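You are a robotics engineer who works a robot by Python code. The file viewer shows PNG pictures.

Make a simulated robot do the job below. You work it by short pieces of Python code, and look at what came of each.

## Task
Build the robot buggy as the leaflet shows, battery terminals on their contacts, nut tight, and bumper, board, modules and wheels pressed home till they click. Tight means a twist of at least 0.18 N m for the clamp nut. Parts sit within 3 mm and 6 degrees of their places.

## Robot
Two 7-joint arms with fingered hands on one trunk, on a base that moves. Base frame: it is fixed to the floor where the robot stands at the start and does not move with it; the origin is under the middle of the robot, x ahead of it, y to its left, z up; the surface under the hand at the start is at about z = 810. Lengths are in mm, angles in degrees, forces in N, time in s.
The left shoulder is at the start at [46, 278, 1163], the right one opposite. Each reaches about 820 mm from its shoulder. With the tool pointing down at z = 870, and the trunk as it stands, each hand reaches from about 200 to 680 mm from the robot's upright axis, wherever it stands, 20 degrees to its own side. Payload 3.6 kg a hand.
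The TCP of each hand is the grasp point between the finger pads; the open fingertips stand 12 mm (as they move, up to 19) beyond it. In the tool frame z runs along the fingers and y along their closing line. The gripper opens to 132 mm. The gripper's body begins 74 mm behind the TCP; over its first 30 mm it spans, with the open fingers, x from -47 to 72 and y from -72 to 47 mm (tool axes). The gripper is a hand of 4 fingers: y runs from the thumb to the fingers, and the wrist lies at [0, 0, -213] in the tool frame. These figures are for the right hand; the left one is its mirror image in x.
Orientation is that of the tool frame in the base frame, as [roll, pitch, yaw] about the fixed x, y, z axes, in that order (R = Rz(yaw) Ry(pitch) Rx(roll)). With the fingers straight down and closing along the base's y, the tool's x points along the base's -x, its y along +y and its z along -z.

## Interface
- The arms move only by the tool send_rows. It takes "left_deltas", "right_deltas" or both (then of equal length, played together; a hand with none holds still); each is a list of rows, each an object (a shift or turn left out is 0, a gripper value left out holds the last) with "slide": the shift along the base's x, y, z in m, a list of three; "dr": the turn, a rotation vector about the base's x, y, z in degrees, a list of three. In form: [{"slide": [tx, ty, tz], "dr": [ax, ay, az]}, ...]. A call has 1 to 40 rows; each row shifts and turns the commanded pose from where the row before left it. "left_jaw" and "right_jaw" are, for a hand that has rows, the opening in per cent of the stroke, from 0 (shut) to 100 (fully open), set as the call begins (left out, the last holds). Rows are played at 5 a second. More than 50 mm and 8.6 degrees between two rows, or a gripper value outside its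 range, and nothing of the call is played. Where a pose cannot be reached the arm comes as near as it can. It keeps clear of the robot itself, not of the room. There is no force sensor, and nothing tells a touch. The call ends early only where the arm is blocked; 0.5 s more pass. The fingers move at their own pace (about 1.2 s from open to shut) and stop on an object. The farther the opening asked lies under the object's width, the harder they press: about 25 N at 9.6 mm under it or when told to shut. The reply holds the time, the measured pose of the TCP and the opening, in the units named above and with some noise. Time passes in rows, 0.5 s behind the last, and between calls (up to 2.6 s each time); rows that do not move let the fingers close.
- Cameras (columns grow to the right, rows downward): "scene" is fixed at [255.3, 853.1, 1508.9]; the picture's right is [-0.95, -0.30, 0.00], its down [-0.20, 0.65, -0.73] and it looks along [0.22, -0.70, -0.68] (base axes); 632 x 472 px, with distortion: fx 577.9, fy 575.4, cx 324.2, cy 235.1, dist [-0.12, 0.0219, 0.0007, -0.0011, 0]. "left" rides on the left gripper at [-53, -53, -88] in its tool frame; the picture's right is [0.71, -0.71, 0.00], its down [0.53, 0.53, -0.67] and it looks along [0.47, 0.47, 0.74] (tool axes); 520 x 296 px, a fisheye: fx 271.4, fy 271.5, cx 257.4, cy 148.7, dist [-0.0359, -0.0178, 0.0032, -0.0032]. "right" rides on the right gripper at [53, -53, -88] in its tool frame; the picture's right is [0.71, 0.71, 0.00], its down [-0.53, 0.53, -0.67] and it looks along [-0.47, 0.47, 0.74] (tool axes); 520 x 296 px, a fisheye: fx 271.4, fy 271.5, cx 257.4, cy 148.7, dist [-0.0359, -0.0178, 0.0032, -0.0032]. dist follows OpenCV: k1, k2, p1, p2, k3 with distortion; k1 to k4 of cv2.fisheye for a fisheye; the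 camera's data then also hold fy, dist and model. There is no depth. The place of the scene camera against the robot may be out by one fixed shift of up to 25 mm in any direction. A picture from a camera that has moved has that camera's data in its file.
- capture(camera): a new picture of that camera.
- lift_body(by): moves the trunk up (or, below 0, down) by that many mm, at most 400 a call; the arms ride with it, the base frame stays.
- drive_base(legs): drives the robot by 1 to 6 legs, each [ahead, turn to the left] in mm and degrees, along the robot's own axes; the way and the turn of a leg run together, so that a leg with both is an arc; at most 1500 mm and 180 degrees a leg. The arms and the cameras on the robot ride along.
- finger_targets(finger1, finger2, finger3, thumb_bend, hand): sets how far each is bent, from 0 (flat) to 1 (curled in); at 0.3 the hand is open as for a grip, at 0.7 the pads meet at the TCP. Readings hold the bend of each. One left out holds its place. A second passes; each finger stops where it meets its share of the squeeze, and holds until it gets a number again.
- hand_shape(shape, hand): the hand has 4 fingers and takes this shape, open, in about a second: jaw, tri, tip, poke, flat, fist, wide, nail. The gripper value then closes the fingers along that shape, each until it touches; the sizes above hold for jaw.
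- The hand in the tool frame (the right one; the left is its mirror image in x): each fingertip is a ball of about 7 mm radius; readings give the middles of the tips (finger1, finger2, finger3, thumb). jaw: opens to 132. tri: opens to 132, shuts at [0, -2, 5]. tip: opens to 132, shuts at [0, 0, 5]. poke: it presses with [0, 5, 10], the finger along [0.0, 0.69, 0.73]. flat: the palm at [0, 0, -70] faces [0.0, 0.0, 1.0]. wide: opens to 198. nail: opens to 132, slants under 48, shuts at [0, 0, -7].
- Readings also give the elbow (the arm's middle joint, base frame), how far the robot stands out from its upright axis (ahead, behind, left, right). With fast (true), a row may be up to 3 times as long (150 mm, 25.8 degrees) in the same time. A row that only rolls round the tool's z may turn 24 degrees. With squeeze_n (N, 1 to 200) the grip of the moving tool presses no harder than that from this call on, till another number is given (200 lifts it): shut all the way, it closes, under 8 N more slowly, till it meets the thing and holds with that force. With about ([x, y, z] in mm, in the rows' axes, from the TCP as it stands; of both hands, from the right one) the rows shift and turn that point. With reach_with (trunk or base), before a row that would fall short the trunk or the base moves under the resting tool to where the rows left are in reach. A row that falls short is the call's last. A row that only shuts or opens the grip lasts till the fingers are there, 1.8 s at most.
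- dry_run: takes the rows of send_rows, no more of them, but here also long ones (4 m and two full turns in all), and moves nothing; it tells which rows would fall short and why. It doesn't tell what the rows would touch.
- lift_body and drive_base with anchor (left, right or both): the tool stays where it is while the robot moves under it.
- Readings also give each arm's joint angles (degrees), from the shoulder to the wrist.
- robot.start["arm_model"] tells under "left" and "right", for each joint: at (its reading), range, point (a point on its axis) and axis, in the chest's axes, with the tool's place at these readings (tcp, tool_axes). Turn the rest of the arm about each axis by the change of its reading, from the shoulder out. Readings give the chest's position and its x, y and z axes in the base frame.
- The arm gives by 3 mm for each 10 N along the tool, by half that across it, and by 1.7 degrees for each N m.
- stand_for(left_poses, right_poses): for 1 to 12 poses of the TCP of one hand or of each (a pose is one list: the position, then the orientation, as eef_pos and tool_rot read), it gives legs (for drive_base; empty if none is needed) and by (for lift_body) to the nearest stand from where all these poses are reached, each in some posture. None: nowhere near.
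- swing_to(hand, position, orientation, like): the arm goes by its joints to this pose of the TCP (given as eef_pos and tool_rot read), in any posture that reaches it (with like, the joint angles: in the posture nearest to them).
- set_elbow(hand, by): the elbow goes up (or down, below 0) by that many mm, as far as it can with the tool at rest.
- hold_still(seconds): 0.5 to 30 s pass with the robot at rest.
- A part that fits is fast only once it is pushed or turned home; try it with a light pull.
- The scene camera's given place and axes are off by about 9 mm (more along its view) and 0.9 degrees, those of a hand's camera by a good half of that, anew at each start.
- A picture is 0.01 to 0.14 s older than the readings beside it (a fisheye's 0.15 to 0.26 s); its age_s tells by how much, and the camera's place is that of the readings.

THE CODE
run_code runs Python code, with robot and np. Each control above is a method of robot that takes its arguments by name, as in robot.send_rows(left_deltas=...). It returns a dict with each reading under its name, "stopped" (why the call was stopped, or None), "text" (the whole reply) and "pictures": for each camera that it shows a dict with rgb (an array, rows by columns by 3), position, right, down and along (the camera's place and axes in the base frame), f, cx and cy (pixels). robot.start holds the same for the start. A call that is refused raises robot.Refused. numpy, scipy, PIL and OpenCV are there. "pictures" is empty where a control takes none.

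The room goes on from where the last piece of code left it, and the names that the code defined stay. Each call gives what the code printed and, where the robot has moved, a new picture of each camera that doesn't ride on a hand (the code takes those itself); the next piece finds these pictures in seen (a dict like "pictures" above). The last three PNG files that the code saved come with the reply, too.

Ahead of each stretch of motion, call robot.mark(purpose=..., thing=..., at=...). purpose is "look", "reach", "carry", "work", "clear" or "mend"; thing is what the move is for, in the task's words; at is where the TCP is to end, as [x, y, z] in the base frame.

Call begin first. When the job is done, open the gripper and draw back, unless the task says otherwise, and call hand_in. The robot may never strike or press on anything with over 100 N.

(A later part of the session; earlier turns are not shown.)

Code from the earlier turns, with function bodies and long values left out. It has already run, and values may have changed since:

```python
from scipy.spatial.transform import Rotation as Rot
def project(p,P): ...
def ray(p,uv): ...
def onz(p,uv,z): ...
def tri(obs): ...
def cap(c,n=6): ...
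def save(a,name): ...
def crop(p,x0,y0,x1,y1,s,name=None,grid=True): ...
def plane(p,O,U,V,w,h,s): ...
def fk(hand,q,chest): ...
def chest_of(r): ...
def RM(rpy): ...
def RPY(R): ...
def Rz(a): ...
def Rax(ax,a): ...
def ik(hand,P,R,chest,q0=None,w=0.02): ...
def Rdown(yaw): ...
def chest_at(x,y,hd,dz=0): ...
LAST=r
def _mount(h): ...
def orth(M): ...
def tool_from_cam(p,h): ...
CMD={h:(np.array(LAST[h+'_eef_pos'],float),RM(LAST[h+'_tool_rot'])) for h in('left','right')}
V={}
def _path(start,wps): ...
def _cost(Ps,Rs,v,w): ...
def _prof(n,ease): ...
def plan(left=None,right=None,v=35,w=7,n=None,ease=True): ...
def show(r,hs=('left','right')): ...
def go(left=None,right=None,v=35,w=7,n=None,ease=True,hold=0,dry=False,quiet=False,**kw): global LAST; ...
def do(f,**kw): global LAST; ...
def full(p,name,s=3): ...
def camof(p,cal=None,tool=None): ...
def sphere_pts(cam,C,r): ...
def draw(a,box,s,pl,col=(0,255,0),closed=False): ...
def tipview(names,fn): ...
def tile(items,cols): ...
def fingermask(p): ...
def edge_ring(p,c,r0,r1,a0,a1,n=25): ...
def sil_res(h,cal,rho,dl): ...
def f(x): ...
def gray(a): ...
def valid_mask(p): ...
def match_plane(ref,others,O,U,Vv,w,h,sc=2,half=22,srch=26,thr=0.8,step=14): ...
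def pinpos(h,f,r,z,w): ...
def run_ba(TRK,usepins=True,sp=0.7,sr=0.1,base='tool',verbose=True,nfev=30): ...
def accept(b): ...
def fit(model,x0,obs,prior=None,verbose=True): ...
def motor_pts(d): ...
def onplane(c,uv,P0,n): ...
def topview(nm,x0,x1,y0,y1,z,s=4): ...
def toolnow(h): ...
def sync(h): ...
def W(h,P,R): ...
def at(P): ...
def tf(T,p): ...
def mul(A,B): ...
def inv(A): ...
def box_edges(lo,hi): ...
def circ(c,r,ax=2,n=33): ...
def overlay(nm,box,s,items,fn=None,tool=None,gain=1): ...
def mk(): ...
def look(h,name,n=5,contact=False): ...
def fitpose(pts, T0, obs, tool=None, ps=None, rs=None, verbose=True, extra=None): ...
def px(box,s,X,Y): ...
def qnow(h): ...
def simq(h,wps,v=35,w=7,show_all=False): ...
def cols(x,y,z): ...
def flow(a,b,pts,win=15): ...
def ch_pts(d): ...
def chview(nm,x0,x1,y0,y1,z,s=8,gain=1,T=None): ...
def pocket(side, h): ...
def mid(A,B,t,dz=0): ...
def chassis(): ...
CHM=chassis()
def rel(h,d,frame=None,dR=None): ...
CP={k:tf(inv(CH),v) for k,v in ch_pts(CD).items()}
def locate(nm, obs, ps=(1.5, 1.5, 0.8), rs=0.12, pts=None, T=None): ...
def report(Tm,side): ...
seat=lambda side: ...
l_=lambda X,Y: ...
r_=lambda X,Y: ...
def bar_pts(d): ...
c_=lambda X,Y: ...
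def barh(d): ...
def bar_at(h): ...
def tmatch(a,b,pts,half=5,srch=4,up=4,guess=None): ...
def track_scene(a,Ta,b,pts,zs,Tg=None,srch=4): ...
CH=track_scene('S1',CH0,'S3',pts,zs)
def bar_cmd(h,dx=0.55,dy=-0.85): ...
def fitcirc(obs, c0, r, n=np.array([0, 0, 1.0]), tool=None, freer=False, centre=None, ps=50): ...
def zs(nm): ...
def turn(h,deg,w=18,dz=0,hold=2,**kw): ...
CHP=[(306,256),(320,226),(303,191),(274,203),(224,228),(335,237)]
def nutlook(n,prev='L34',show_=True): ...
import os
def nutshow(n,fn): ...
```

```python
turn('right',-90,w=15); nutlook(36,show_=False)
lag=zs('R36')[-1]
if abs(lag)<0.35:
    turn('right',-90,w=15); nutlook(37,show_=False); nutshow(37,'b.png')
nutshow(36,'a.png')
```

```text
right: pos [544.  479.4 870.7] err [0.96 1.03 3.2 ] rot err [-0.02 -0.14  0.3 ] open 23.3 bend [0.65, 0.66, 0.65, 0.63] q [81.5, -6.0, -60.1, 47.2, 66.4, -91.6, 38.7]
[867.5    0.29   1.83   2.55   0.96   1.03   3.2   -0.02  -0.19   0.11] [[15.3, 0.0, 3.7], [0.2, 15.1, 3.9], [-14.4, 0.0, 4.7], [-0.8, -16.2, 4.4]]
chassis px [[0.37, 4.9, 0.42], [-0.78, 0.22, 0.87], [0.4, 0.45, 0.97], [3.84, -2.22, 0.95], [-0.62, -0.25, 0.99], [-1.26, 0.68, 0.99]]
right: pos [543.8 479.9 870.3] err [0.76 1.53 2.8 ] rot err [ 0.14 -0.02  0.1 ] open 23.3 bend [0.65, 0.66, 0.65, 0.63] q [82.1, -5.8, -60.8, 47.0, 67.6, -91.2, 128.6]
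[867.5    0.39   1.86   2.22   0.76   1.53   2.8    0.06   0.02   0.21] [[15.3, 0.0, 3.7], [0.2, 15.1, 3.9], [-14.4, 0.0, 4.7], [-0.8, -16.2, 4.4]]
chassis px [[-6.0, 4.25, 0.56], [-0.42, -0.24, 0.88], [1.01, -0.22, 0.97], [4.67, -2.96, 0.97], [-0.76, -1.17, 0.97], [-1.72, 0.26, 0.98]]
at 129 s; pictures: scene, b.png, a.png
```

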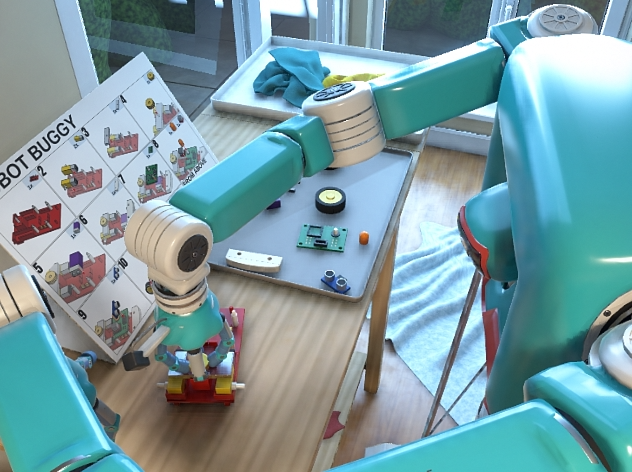

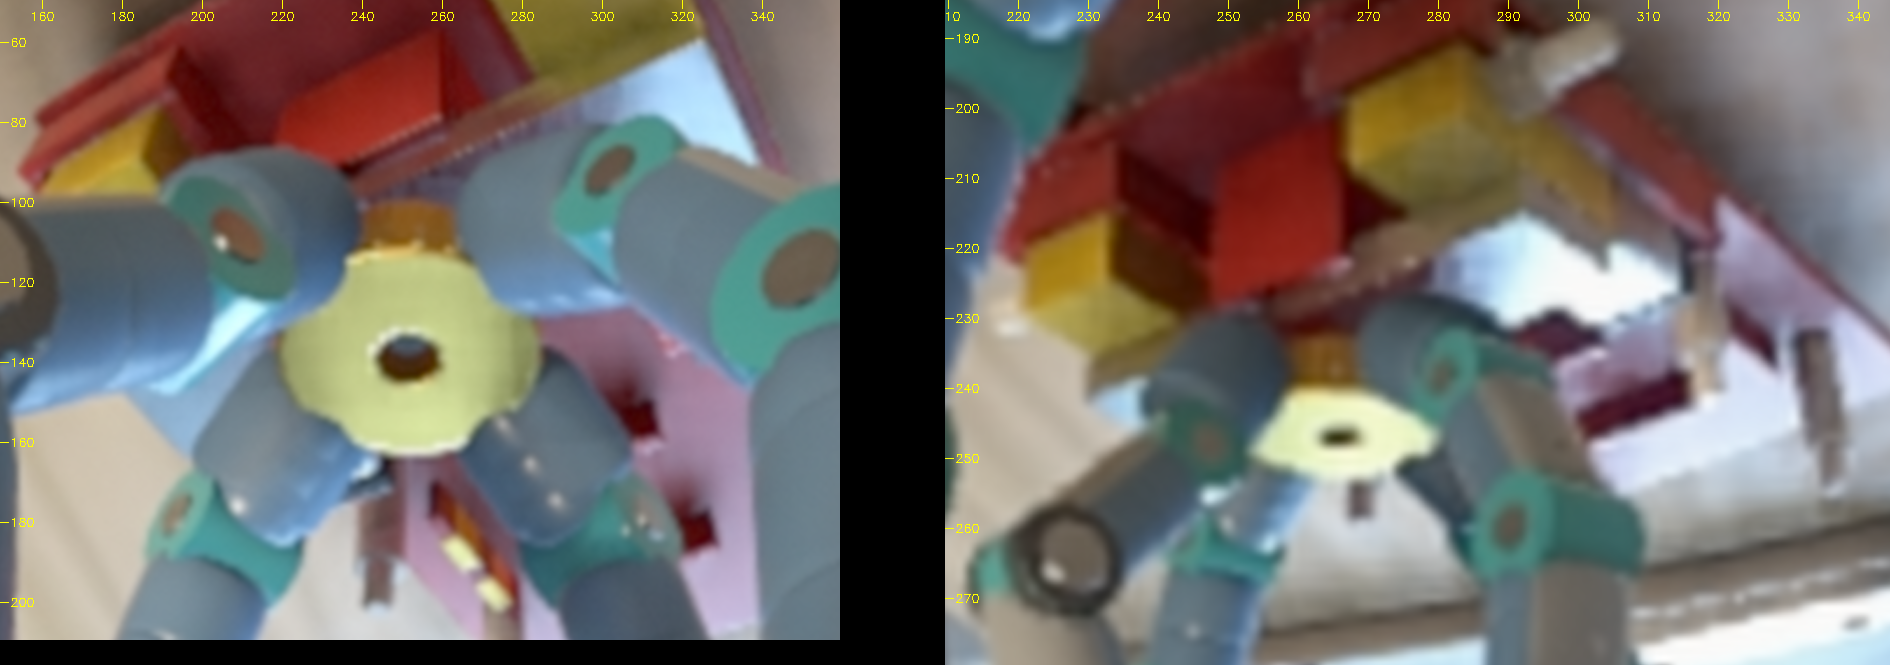

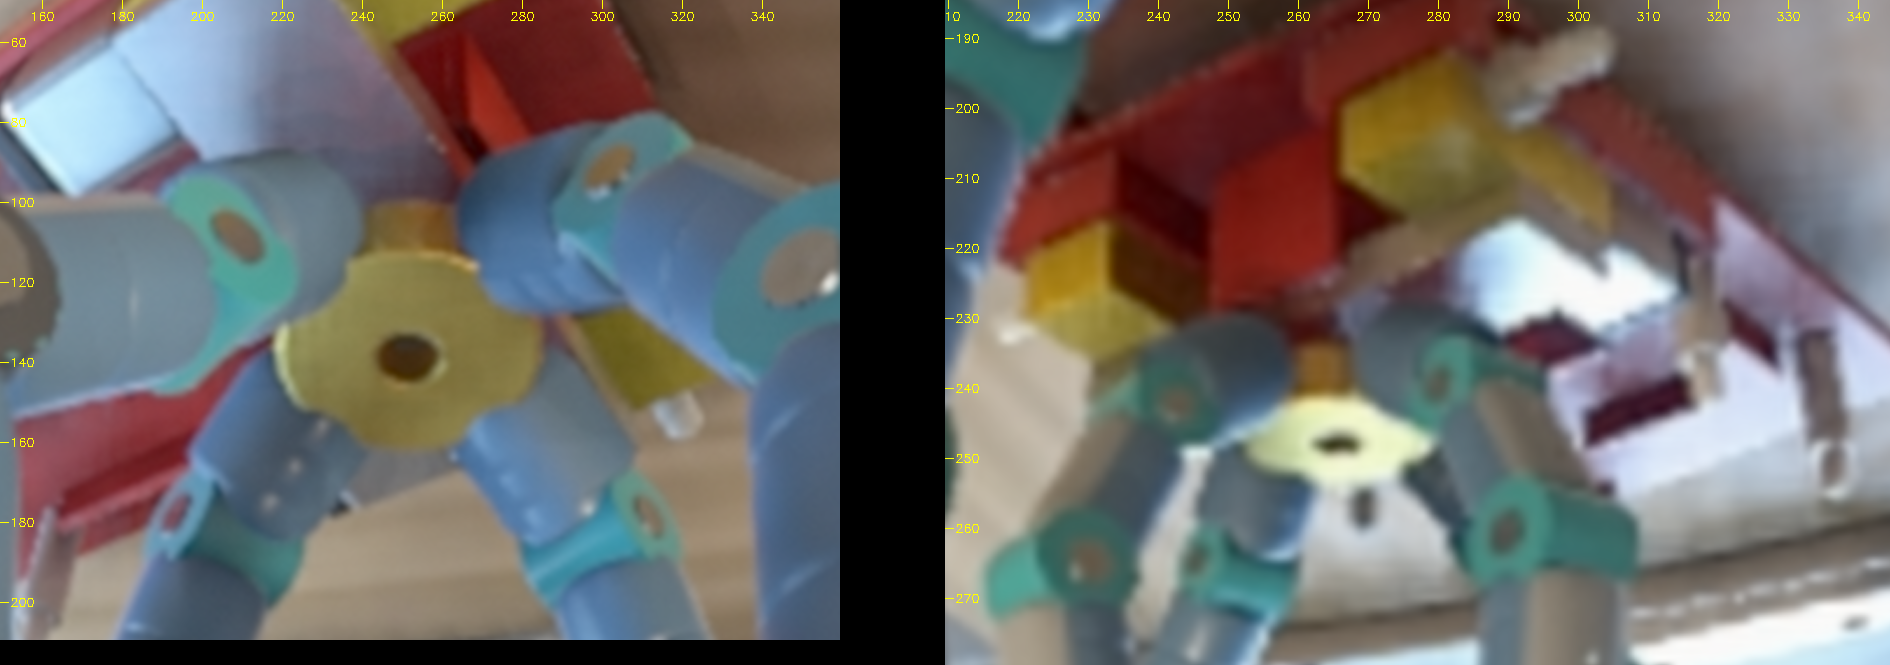

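```python
turn('right',-32,w=15,hold=0)
go(right=[rel('right',[0,0,2.5])],n=1)
go(right=[rel('right',[0,0,0.5])],n=3,right_jaw=33)
turn('right',325,w=22,hold=3)
nutlook(38,show_=False); nutshow(38,'a.png'); print(RPY(CMD['right'][1]))
```

```text
right: pos [542.6 479.3 871.7] err [-0.44  0.93  4.2 ] rot err [ 0.01 -0.1   0.2 ] open 23.3 bend [0.65, 0.66, 0.65, 0.63] q [82.2, -5.7, -61.2, 47.2, 67.9, -91.1, 160.9]
right: pos [543.  479.3 872. ] err [-0.04  0.93  2.  ] rot err [ 0.01 -0.1   0.2 ] open 23.3 bend [0.65, 0.66, 0.65, 0.63] q [82.3, -5.7, -61.2, 47.1, 68.0, -91.2, 160.8]
right: pos [543.2 479.5 872.8] err [0.16 1.13 2.3 ] rot err [-0.01  0.1   0.2 ] open 43.1 bend [0.57, 0.56, 0.57, 0.57] q [82.3, -5.6, -61.0, 47.5, 68.0, -91.4, 160.9]
right: pos [544.4 479.5 871.1] err [1.36 1.13 0.6 ] rot err [-0.   0.   0.1] open 42.7 bend [0.57, 0.56, 0.57, 0.57] q [88.0, -3.4, -73.3, 47.0, 81.9, -84.9, -162.5]
[870.5    1.32   1.87  -0.13   1.36   1.13   0.6   -0.1   -0.05   0.03] [[28.0, 0.2, 4.8], [0.4, 28.9, 5.6], [-28.7, 0.5, 5.9], [-0.1, -28.5, 4.4]]
chassis px [[-3.25, 6.0, 0.52], [-0.45, -0.28, 0.9], [1.92, -0.26, 0.97], [4.91, -3.02, 0.92], [-0.57, -1.34, 0.96], [-2.0, 0.43, 0.98]]
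[180.   0. -32.]
at 137 s; pictures: scene, a.png
```

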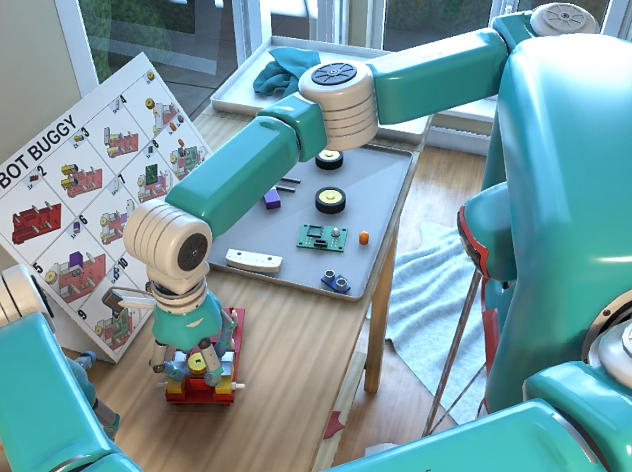

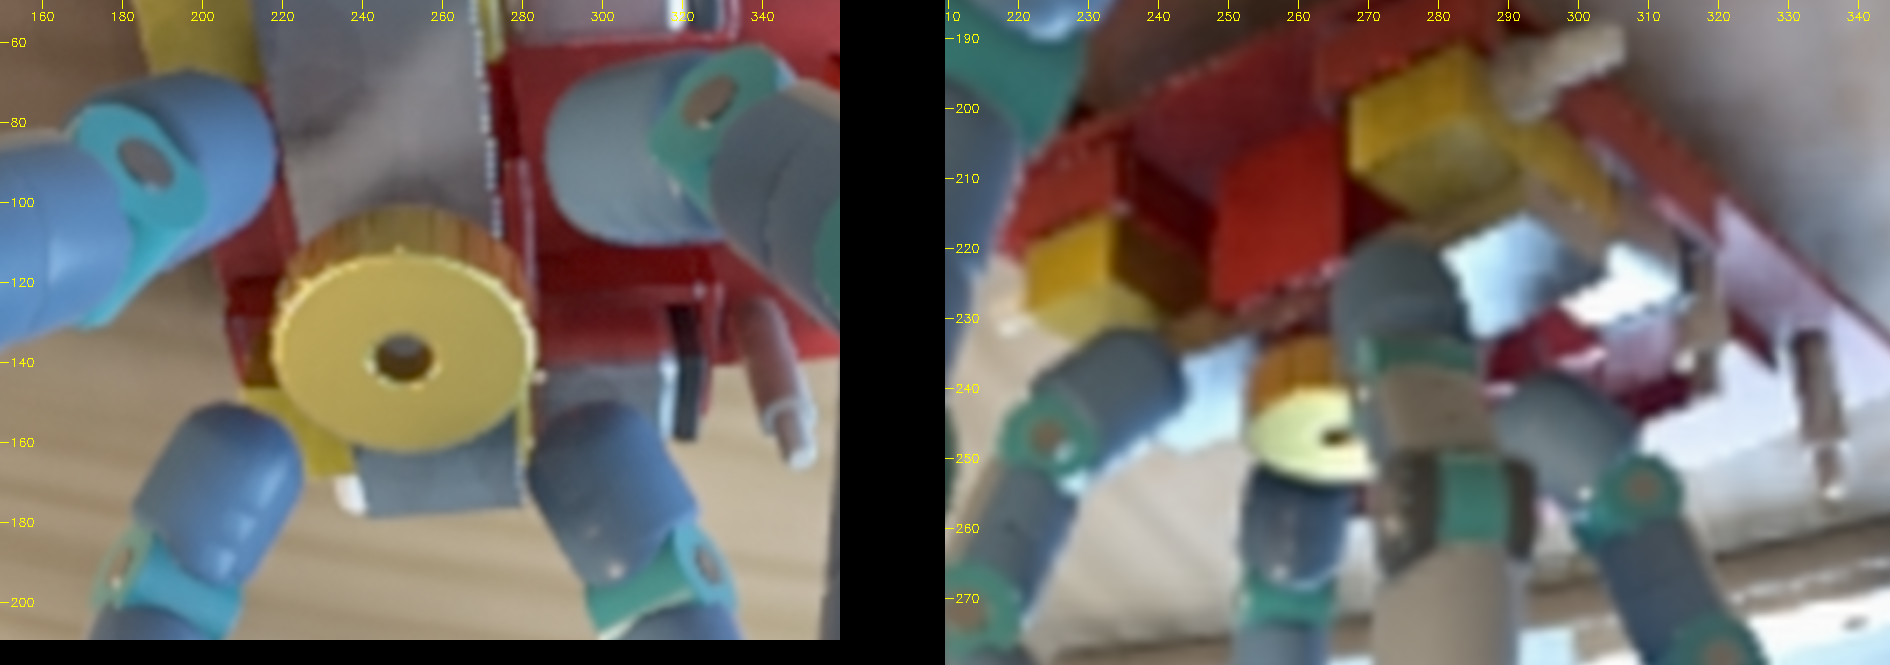

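```python
def blob(nm,u,v,r=4,ry=2.5):
    a=crop(V[nm],u-6,v-4,u+6,v+4,8,grid=False).astype(float).mean(2); ys,xs=np.mgrid[:a.shape[0],:a.shape[1]]; xs=(xs+.5)/8+u-6-.5; ys=(ys+.5)/8+v-4-.5
    w=np.clip(170-a,0,None)*(((xs-u)/r)**2+((ys-v)/ry)**2<1); return np.array([(w*xs).sum(),(w*ys).sum()])/w.sum()
LP=[((292.3,215.7),30.5),((303,191),10.8),((224,228),21.6),((335,237),10),((336,252),28),((267.5,200.5),11),((283,192.5),11),((233.5,216.5),11),((220,232),10.8)]
c0=camof(V['L30']); P3=[tf(inv(CH),onz(c0,p,CH[0][2]+z)) for p,z in LP]
def chL(nm,T0=None,ref='L30',verbose=False):
    T0=CH if T0 is None else T0
    g=project(c0,tf(T0,P3)); m=tmatch(ref,nm,[p for p,_ in LP],half=4,srch=3,guess=g)
    V[nm]['tool2']=V['L30']['tool']
    if verbose: print(np.c_[m[:,:2]-g,m[:,2]].round(2).tolist())
    return fitpose({},T0,[(nm,P_,q[:2],0.2) for P_,q in zip(P3,m) if q[2]>0.9],ps=[9,9,.001],rs=[.001,.001,9],verbose=False)
for n,uv in[(35,(266.5,247.7)),(36,(265.5,248)),(37,(265.7,247)),(38,(265.3,247))]:
    nm='L%d'%n; T=chL(nm,verbose=True); b=blob(nm,*uv,r=3 if n<38 else 1.8); s=tf(T,CP['stud'])
    d=ray(c0,b)[0]; t=((s-c0['position'])[:2]@d[:2])/(d[:2]@d[:2]); X=c0['position']+t*d
    print(n,b,'stud',s,'yaw',RPY(T[1])[2],'nut top',X)
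```

```text
[[0.81, -0.22, 0.99], [1.17, -0.09, 0.96], [0.33, -0.35, 0.99], [-0.26, 0.66, 0.99], [-0.33, 0.17, 0.97], [1.16, -0.36, 0.96], [1.19, -0.08, 0.95], [0.25, 0.05, 0.95], [0.31, -0.32, 0.98]]
35 [266.62 247.8 ] stud [544.23 479.99 866.28] yaw -69.98946624295992 nut top [544.02 480.06 871.46]
[[-0.17, 0.28, 0.98], [0.49, 0.55, 0.97], [-0.67, -0.24, 0.98], [-1.27, 0.97, 0.98], [-1.3, 0.78, 0.92], [0.21, 0.1, 0.98], [0.06, 0.25, 0.89], [-0.76, 0.51, 0.95], [-0.68, -0.27, 0.98]]
36 [265.6  247.96] stud [543.1  479.72 866.28] yaw -70.2418275023178 nut top [542.87 479.8  871.31]
[[0.89, -0.23, 0.98], [1.14, -0.31, 0.97], [-0.76, -1.14, 0.96], [-1.81, 0.51, 0.98], [-1.67, 0.57, 0.96], [1.03, -0.95, 0.91], [1.01, -0.6, 0.96], [-0.34, -1.23, 0.96], [-0.8, -1.35, 0.95]]
37 [265.86 246.98] stud [543.84 481.2  866.28] yaw -70.98373989986838 nut top [543.65 481.26 871.03]
[[-0.0, -0.13, 0.92], [2.07, -0.18, 0.97], [-0.62, -1.17, 0.95], [-2.06, 0.88, 0.97], [-2.15, 0.86, 0.95], [1.23, -0.76, 0.89], [0.85, -0.4, 0.96], [-0.02, -1.32, 0.96], [-0.8, -1.47, 0.93]]
38 [265.33 246.96] stud [543.71 481.03 866.28] yaw -71.25409356961605 nut top [543.09 481.23 870.9 ]
at 137 s; pictures: none, as the robot has not moved
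```

```python
CH=chL('L38'); NTOP=[(322,870.9)]
def nuttop(n,uv,r=3):
    global CH
    nm='L%s'%n; T=chL(nm); b=blob(nm,*uv,r=r); b=blob(nm,*b,r=r); s=tf(T,CP['stud']); CH=T
    d=ray(c0,b)[0]; t=((s-c0['position'])[:2]@d[:2])/(d[:2]@d[:2]); X=c0['position']+t*d
    print(n,b,'stud',s,'yaw',round(RPY(T[1])[2],2),'nut top',X); return X[2]
def nl(n): look('right','R%s'%n,3); look('left','L%s'%n,5); print(zs('R%s'%n))
go(right=[(np.array([543.0,479.2,871.0]),CMD['right'][1])],n=1,quiet=True)
go(right=[rel('right',[0,0,0])],n=1,hold=2,right_jaw=0,quiet=True)
go(right=[rel('right',[0,0,-1.5])],n=1,quiet=True)
turn('right',-293,w=20)
nl(39); nuttop(39,(265.7,246.2)); nutshow(39,'a.png')
```

```text
right: pos [543.4 479.6 871.2] err [0.4 0.4 1.7] rot err [ 0.2  -0.11  0.3 ] open 20.8 bend [0.65, 0.64, 0.65, 0.64] q [82.7, -5.5, -62.3, 46.9, 69.3, -90.4, 128.9]
[869.5    1.06   1.75   1.     0.4    0.4    1.7    0.16   0.04   0.34]
39 [267.08 247.95] stud [543.71 481.03 866.28] yaw -71.25 nut top [544.7  480.7  872.06]
at 144 s; pictures: scene, a.png
```

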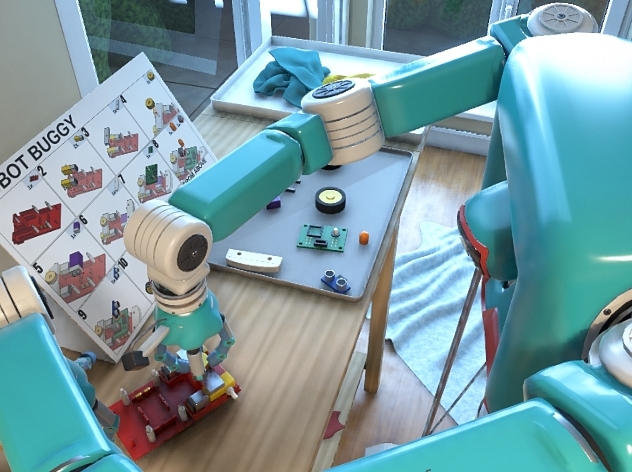

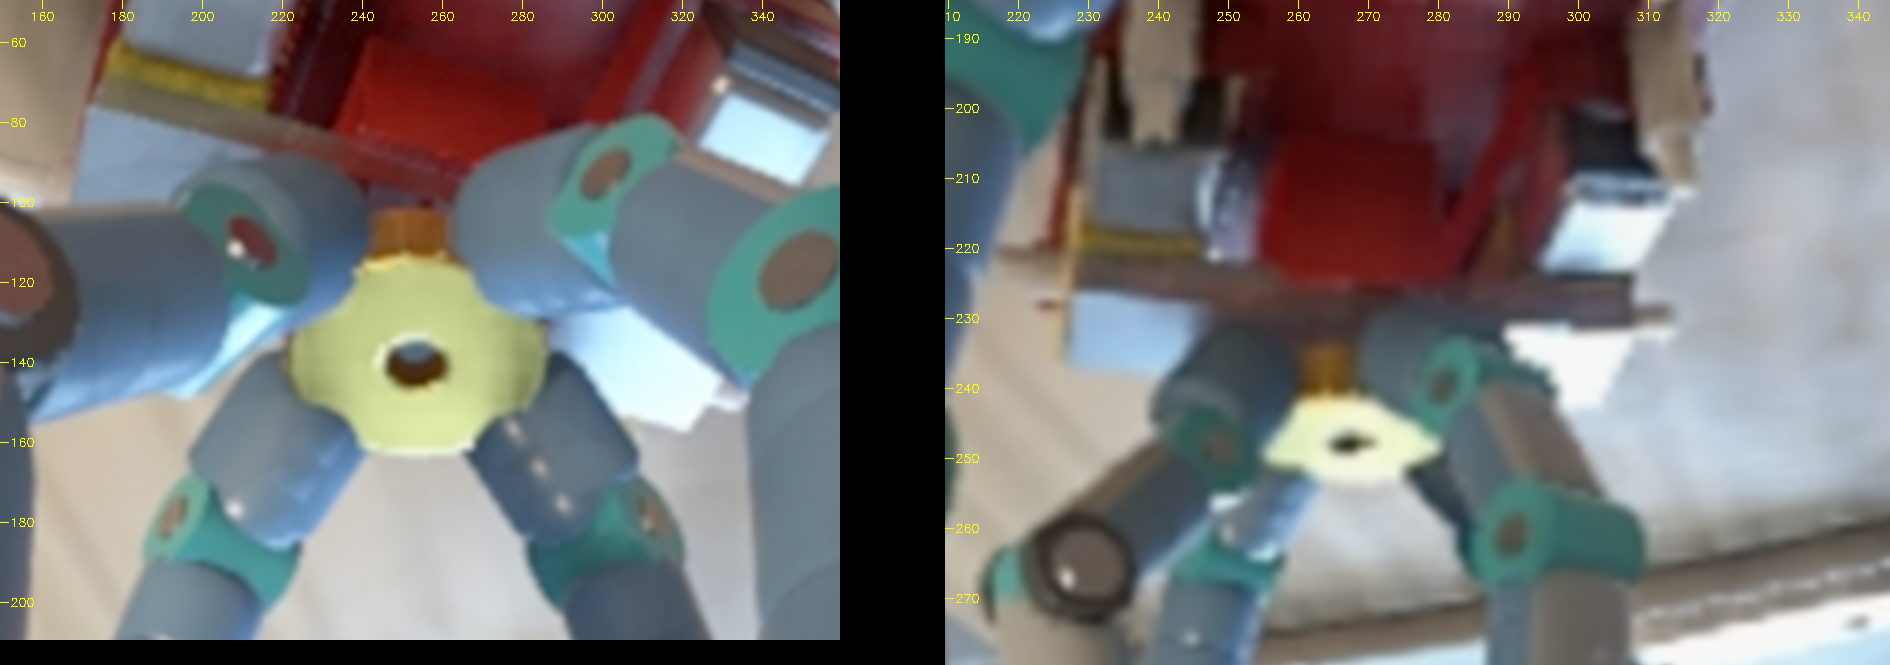

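```python
look('scene','S39',6)
st=tf(CH,CP['stud'])
def spun(d,sh=(0,0,0)):
    R=Rz(d)@CH[1]; return (st+np.array(sh)-R@CP['stud'],R)
Tg=spun(-213)
a=overlay('S39',(90,340,260,470),6,[(Tg,CHM)],gain=1)
b=overlay('L39',(120,40,400,296),3.5,[(Tg,CHM)],gain=-0.7)
save(a,'a.png'); save(b,'b.png'); overlay('R39',(0,0,520,296),3,[(Tg,CHM)],'c.png',gain=-0.7);
```

```text
at 144 s; pictures: a.png, b.png, c.png
```

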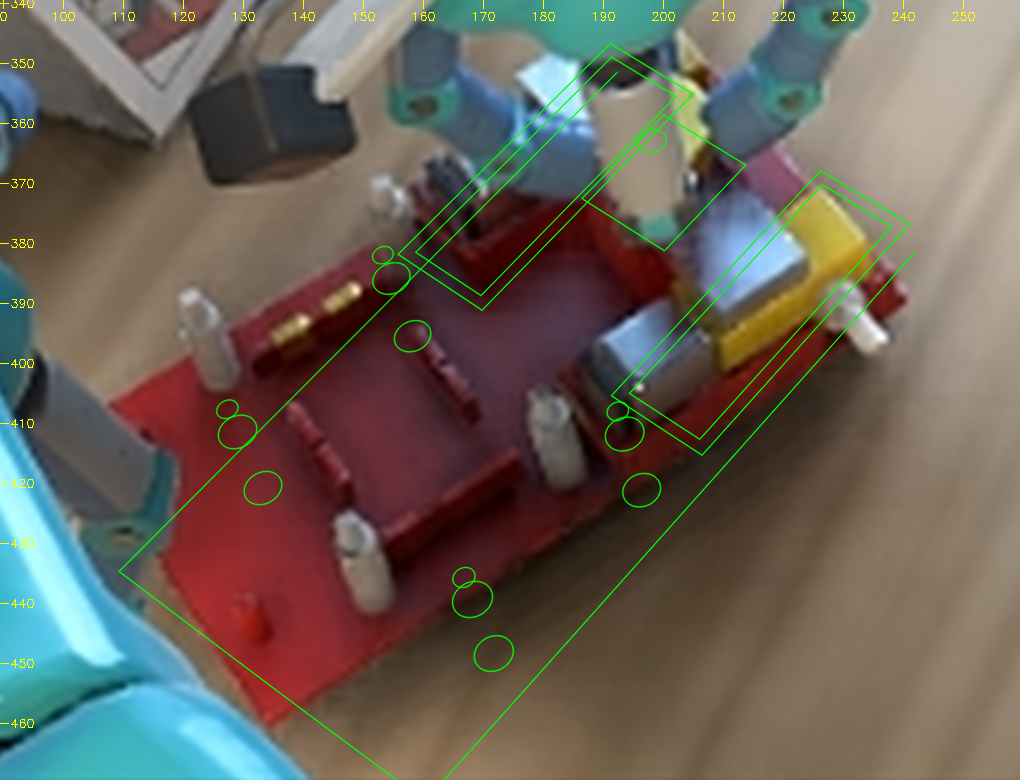

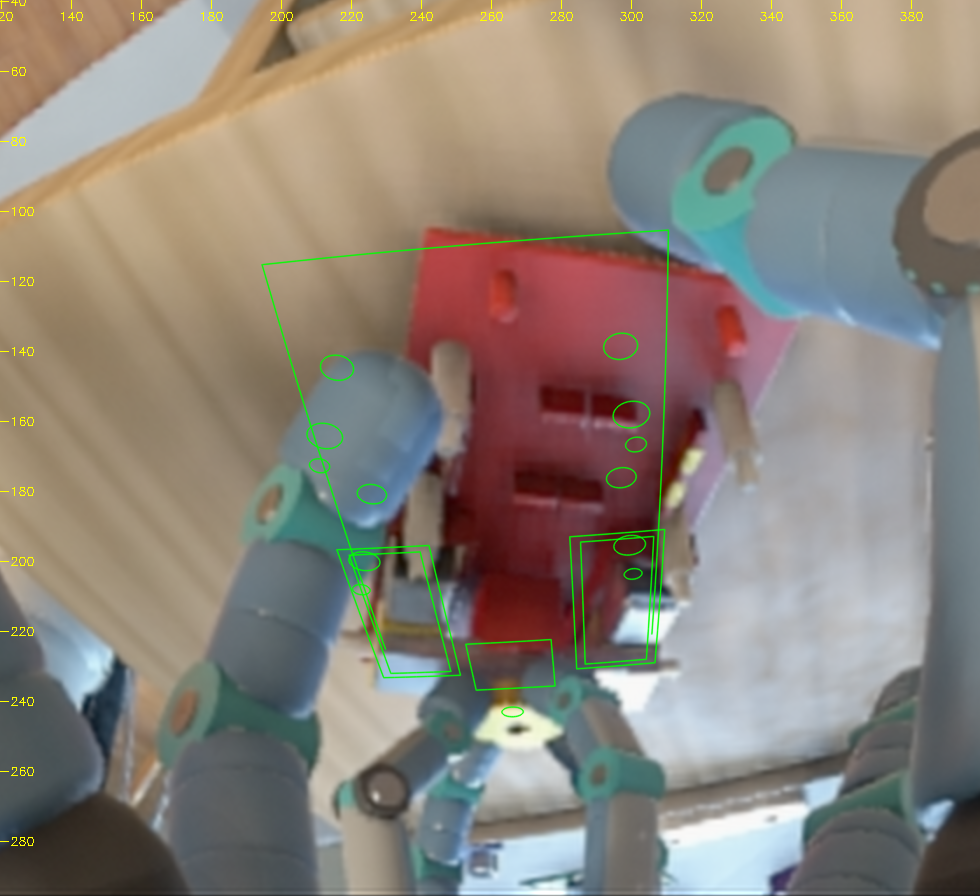

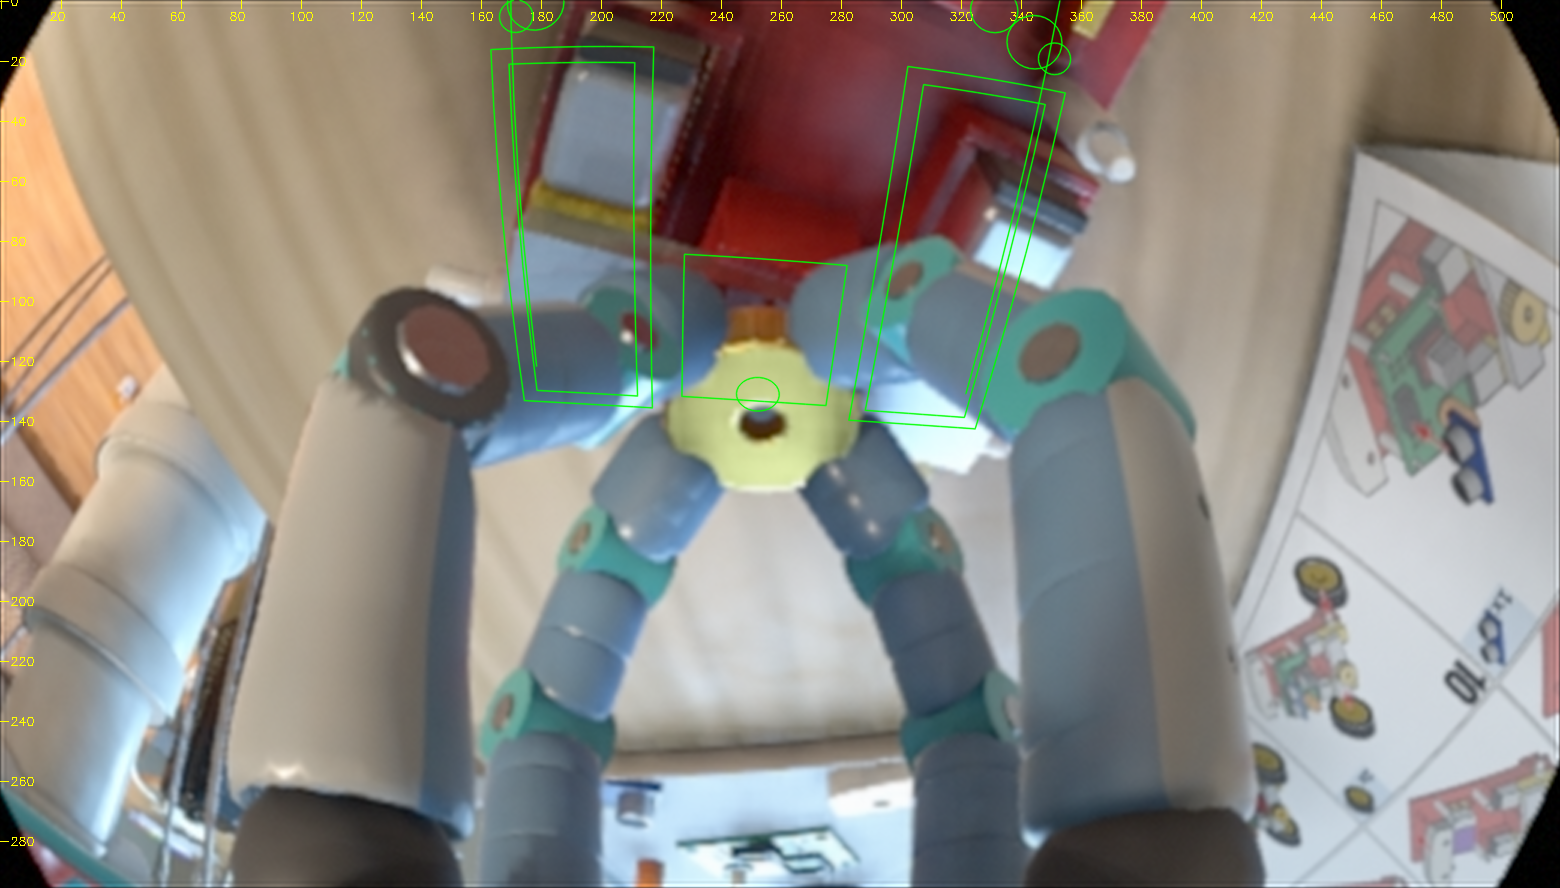

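```python
CH_OLD=CH
Tg=spun(-224.5)
obs=[('L39','pFL',(241.3,104.8)),('L39','FR',(333.5,178)),('L39','RR',(314.8,212)),('L39','RL',(238.7,204.3)),('S39','FR',(120.8,388.3)),('S39','FL',(147.3,425.3)),('S39','RL',(179.5,404.8)),('S39','RR',(152.8,369.6)),('S39','pFL',(133.8,460.8)),('R39','RR',(373.3,55.7))]
T=fitpose(CP,Tg,obs)
print(T[0],RPY(T[1]),tf(T,CP['stud']))
T2=fitpose(CP,Tg,obs,ps=[9,9,.001],rs=[.001,.001,20]); print(T2[0],RPY(T2[1]),tf(T2,CP['stud']))
a=overlay('S39',(90,340,260,470),5,[(T2,CHM)],gain=1)
b=overlay('L39',(200,90,370,260),5,[(T2,CHM)],gain=-0.7)
save(tile([a,b],2),'a.png')
```

```text
d [ 9.22 -6.39  1.34  0.18  0.08 -4.99] +- [0.34 0.5  0.96 0.73 0.77 0.37]
res [('pFL', [-0.1, -0.2]), ('FR', [0.2, 0.5]), ('RR', [-0.5, -0.1]), ('RL', [0.4, 0.1]), ('FR', [0.8, 0.4]), ('FL', [-0.3, 0.3]), ('RL', [0.1, 0.1]), ('RR', [0.4, 0.2]), ('pFL', [0.3, -1.1]), ('RR', [0.3, -0.3])]
[608.43 589.69 826.41] [ 0.15 -0.12 59.26] [543.18 479.77 867.35]
d [ 9.23 -7.03  0.   -0.    0.   -4.77] +- [0.34 0.25 0.   0.   0.   0.28]
res [('pFL', [0.3, -0.4]), ('FR', [0.2, -0.3]), ('RR', [-0.2, -0.8]), ('RL', [1.0, -0.6]), ('FR', [1.2, 0.5]), ('FL', [0.2, 0.4]), ('RL', [0.4, 0.0]), ('RR', [0.6, 0.3]), ('pFL', [1.0, -1.2]), ('RR', [0.0, -0.0])]
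[608.45 589.04 825.08] [ 0.   -0.   59.47] [543.57 479.01 866.28]
at 144 s; pictures: a.png
```

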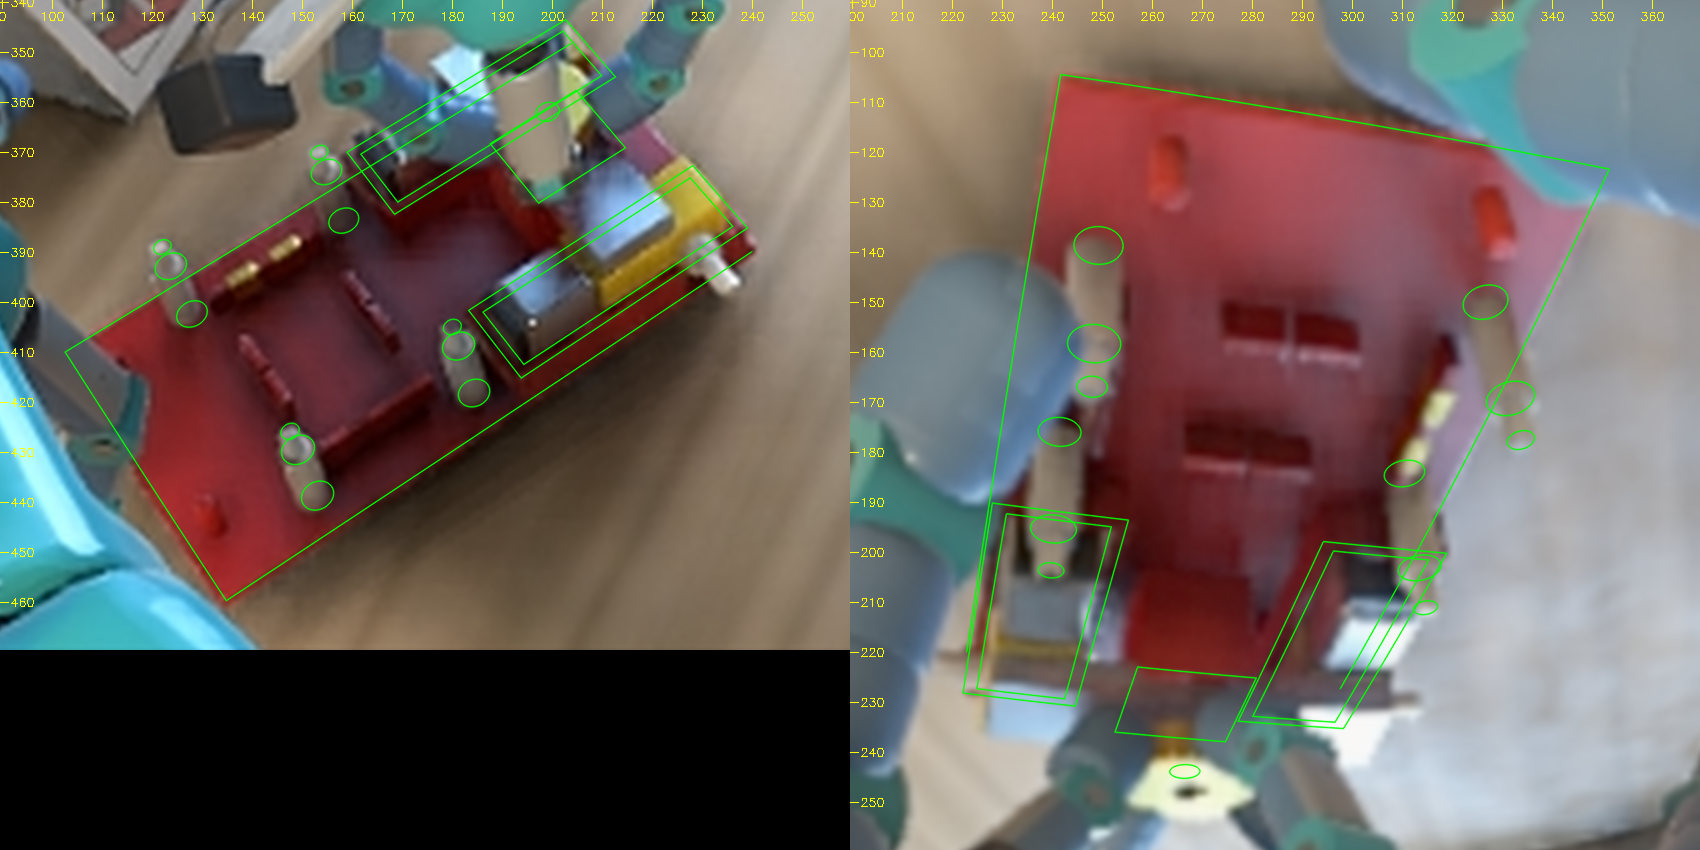

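```python
CH=T2; CH39=T2
robot.mark(purpose='work',thing='clamp nut',at=[543,479,871])
go(right=[rel('right',[0,0,1])],n=3,right_jaw=33,quiet=True)
turn('right',275,w=22,hold=0)
bear=62.; ax=np.array([-np.sin(np.radians(bear)),np.cos(np.radians(bear)),0])
RLh=Rot.from_rotvec(np.radians(25)*ax).as_matrix()@Rdown(bear+45); print(RLh[:,2])
PLh=tf(CH,[-13.5,0,13.6])
wl=[W('left',PLh+[6,12,35],RLh),W('left',PLh+[0,0,8],RLh)]
simq('left',wl); go(left=wl,v=20,dry=True);
```

```text
right: pos [543.9 479.6 871.2] err [0.9 0.4 0.7] rot err [-0.17 -0.27 -0.1 ] open 44.6 bend [0.57, 0.57, 0.57, 0.56] q [88.3, -3.3, -73.6, 47.4, 82.1, -84.9, -144.0]
[-0.2  -0.37 -0.91]
left end q [ 69.  36. -63.  53. -79.  87.  35.] worst 0.0 min [ 69.  36. -68.  52. -92.  87.  34.] max [ 75.  49. -62.  75. -78.  90.  56.] elbow [ 367.  727. 1080.]
8 rows; every row is in reach
left fingertips at the last pose, as now bent (base frame): [[572.0, 665.0, 827.0], [579.0, 569.0, 850.0], [637.0, 492.0, 889.0], [622.0, 580.0, 836.0]]
at 149 s; pictures: scene
```

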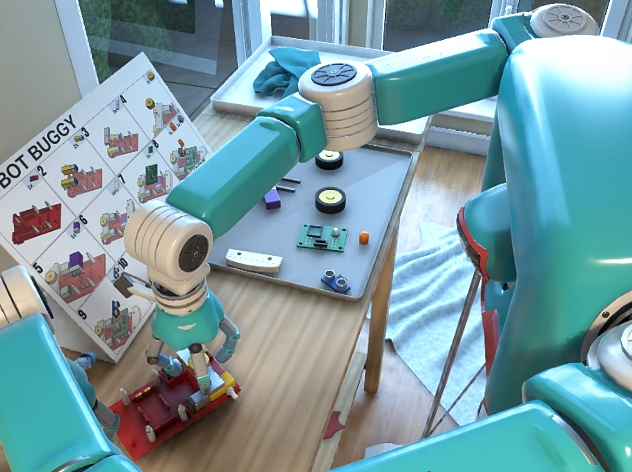

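```python
look('right','R40',4); look('left','L40',6)
robot.mark(purpose='mend',thing='chassis',at=at(PLh))
do(robot.hand_shape,shape='jaw',hand='left')
go(left=[W('left',PLh+[4,10,45],RLh)],v=14,w=5,left_jaw=0,squeeze_n=200,quiet=True)
go(left=[W('left',PLh+[0,0,7],RLh)],v=12,hold=3)
look('left','L41',5); print(LAST['left_fingertips'])
overlay('L41',(0,0,520,296),3,[(CH,CHM)],'a.png',gain=-0.7); overlay('R40',(0,0,520,296),3,[(CH,CHM)],'b.png',gain=-0.7);
```

```text
left: pos [603.  576.9 847.2] err [ 0.81 -0.51  2.32] rot err [-0.06  0.13  0.24] open 16.5 bend [0.65, 0.65, 0.65, 0.64] q [69.6, 35.9, -63.5, 53.6, -78.0, 87.2, 35.5]
[[-14.0, 0.3, 5.5], [0.0, 15.2, 6.0], [15.3, -0.3, 4.9], [0.0, -18.0, 5.9]]
at 154 s; pictures: scene, a.png, b.png
```

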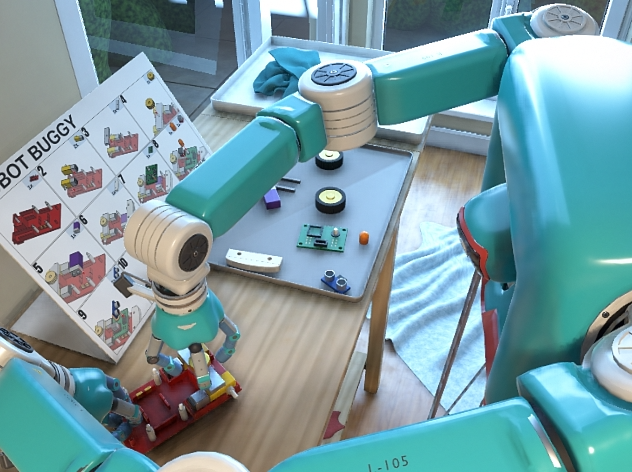

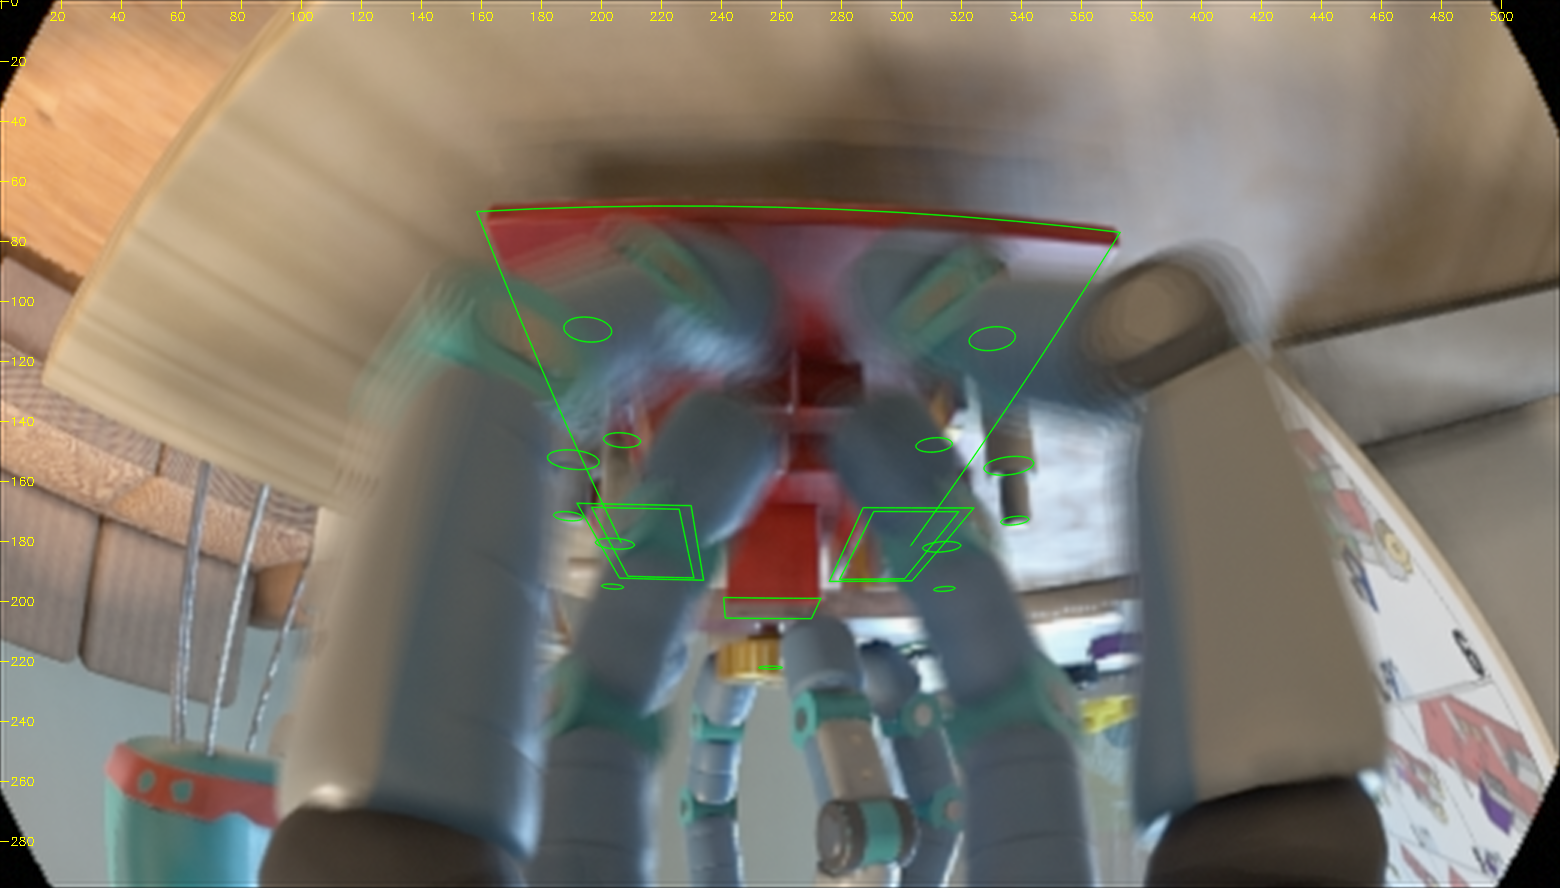

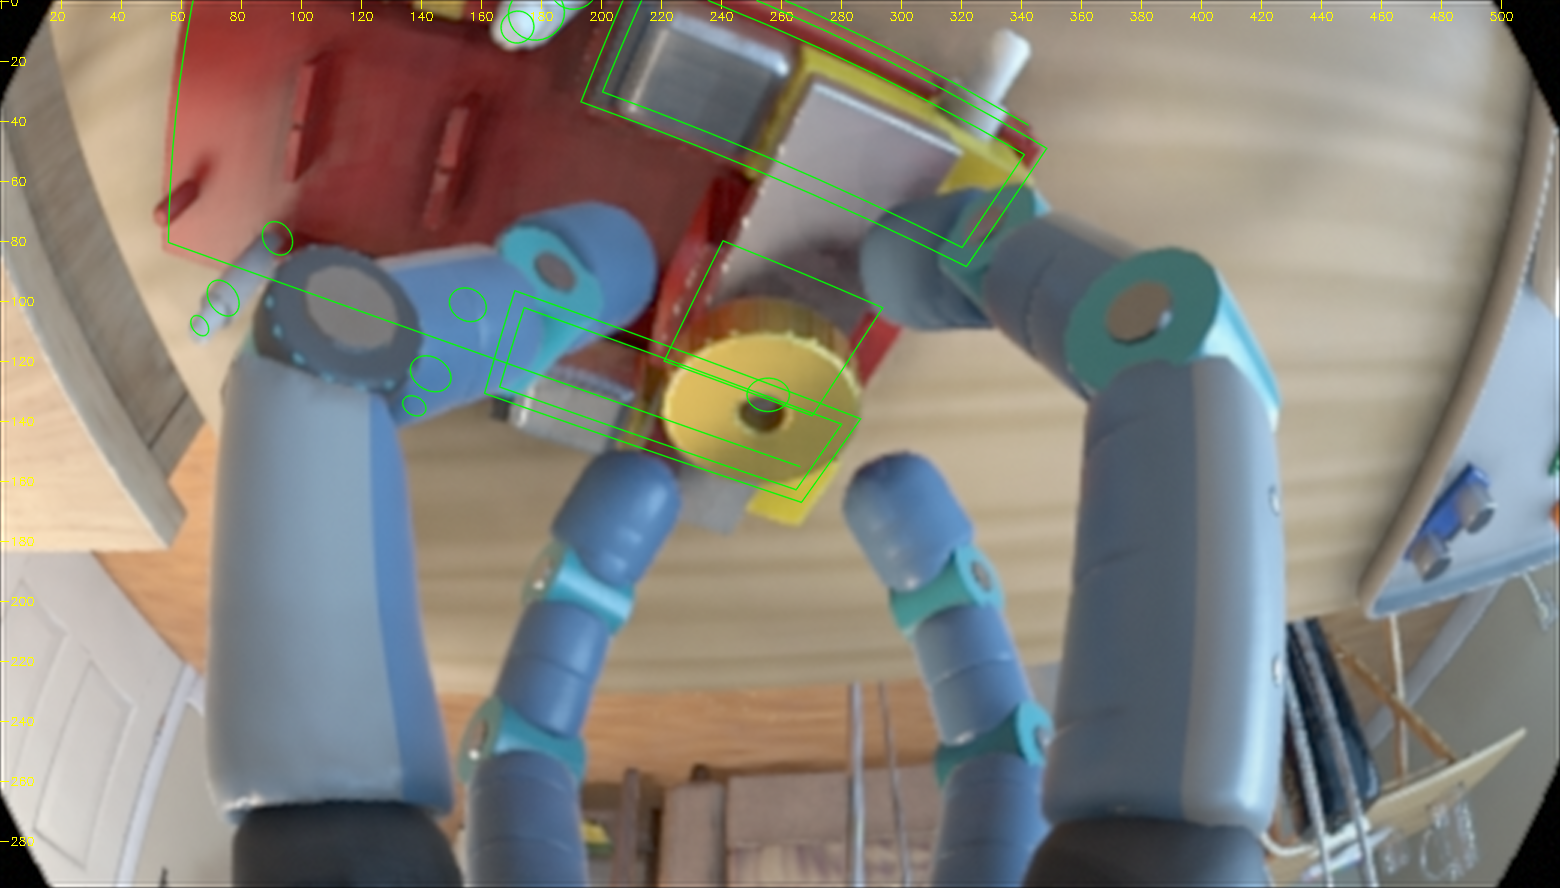

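```python
look('left','L42',5); look('right','R42',4)
a=overlay('L42',(140,50,390,250),6,[(CH,CHM)],'a.png',gain=-0.7)
print(tmatch('R40','R42',[(176,8),(58,66),(100,40),(333,20),(253,137)],half=6,srch=4))
```

```text
[[180.     8.75   0.78]
 [ 54.    70.     0.14]
 [104.    38.75   0.64]
 [335.76  23.75   0.99]
 [255.72 137.98   0.98]]
at 154 s; pictures: a.png
```

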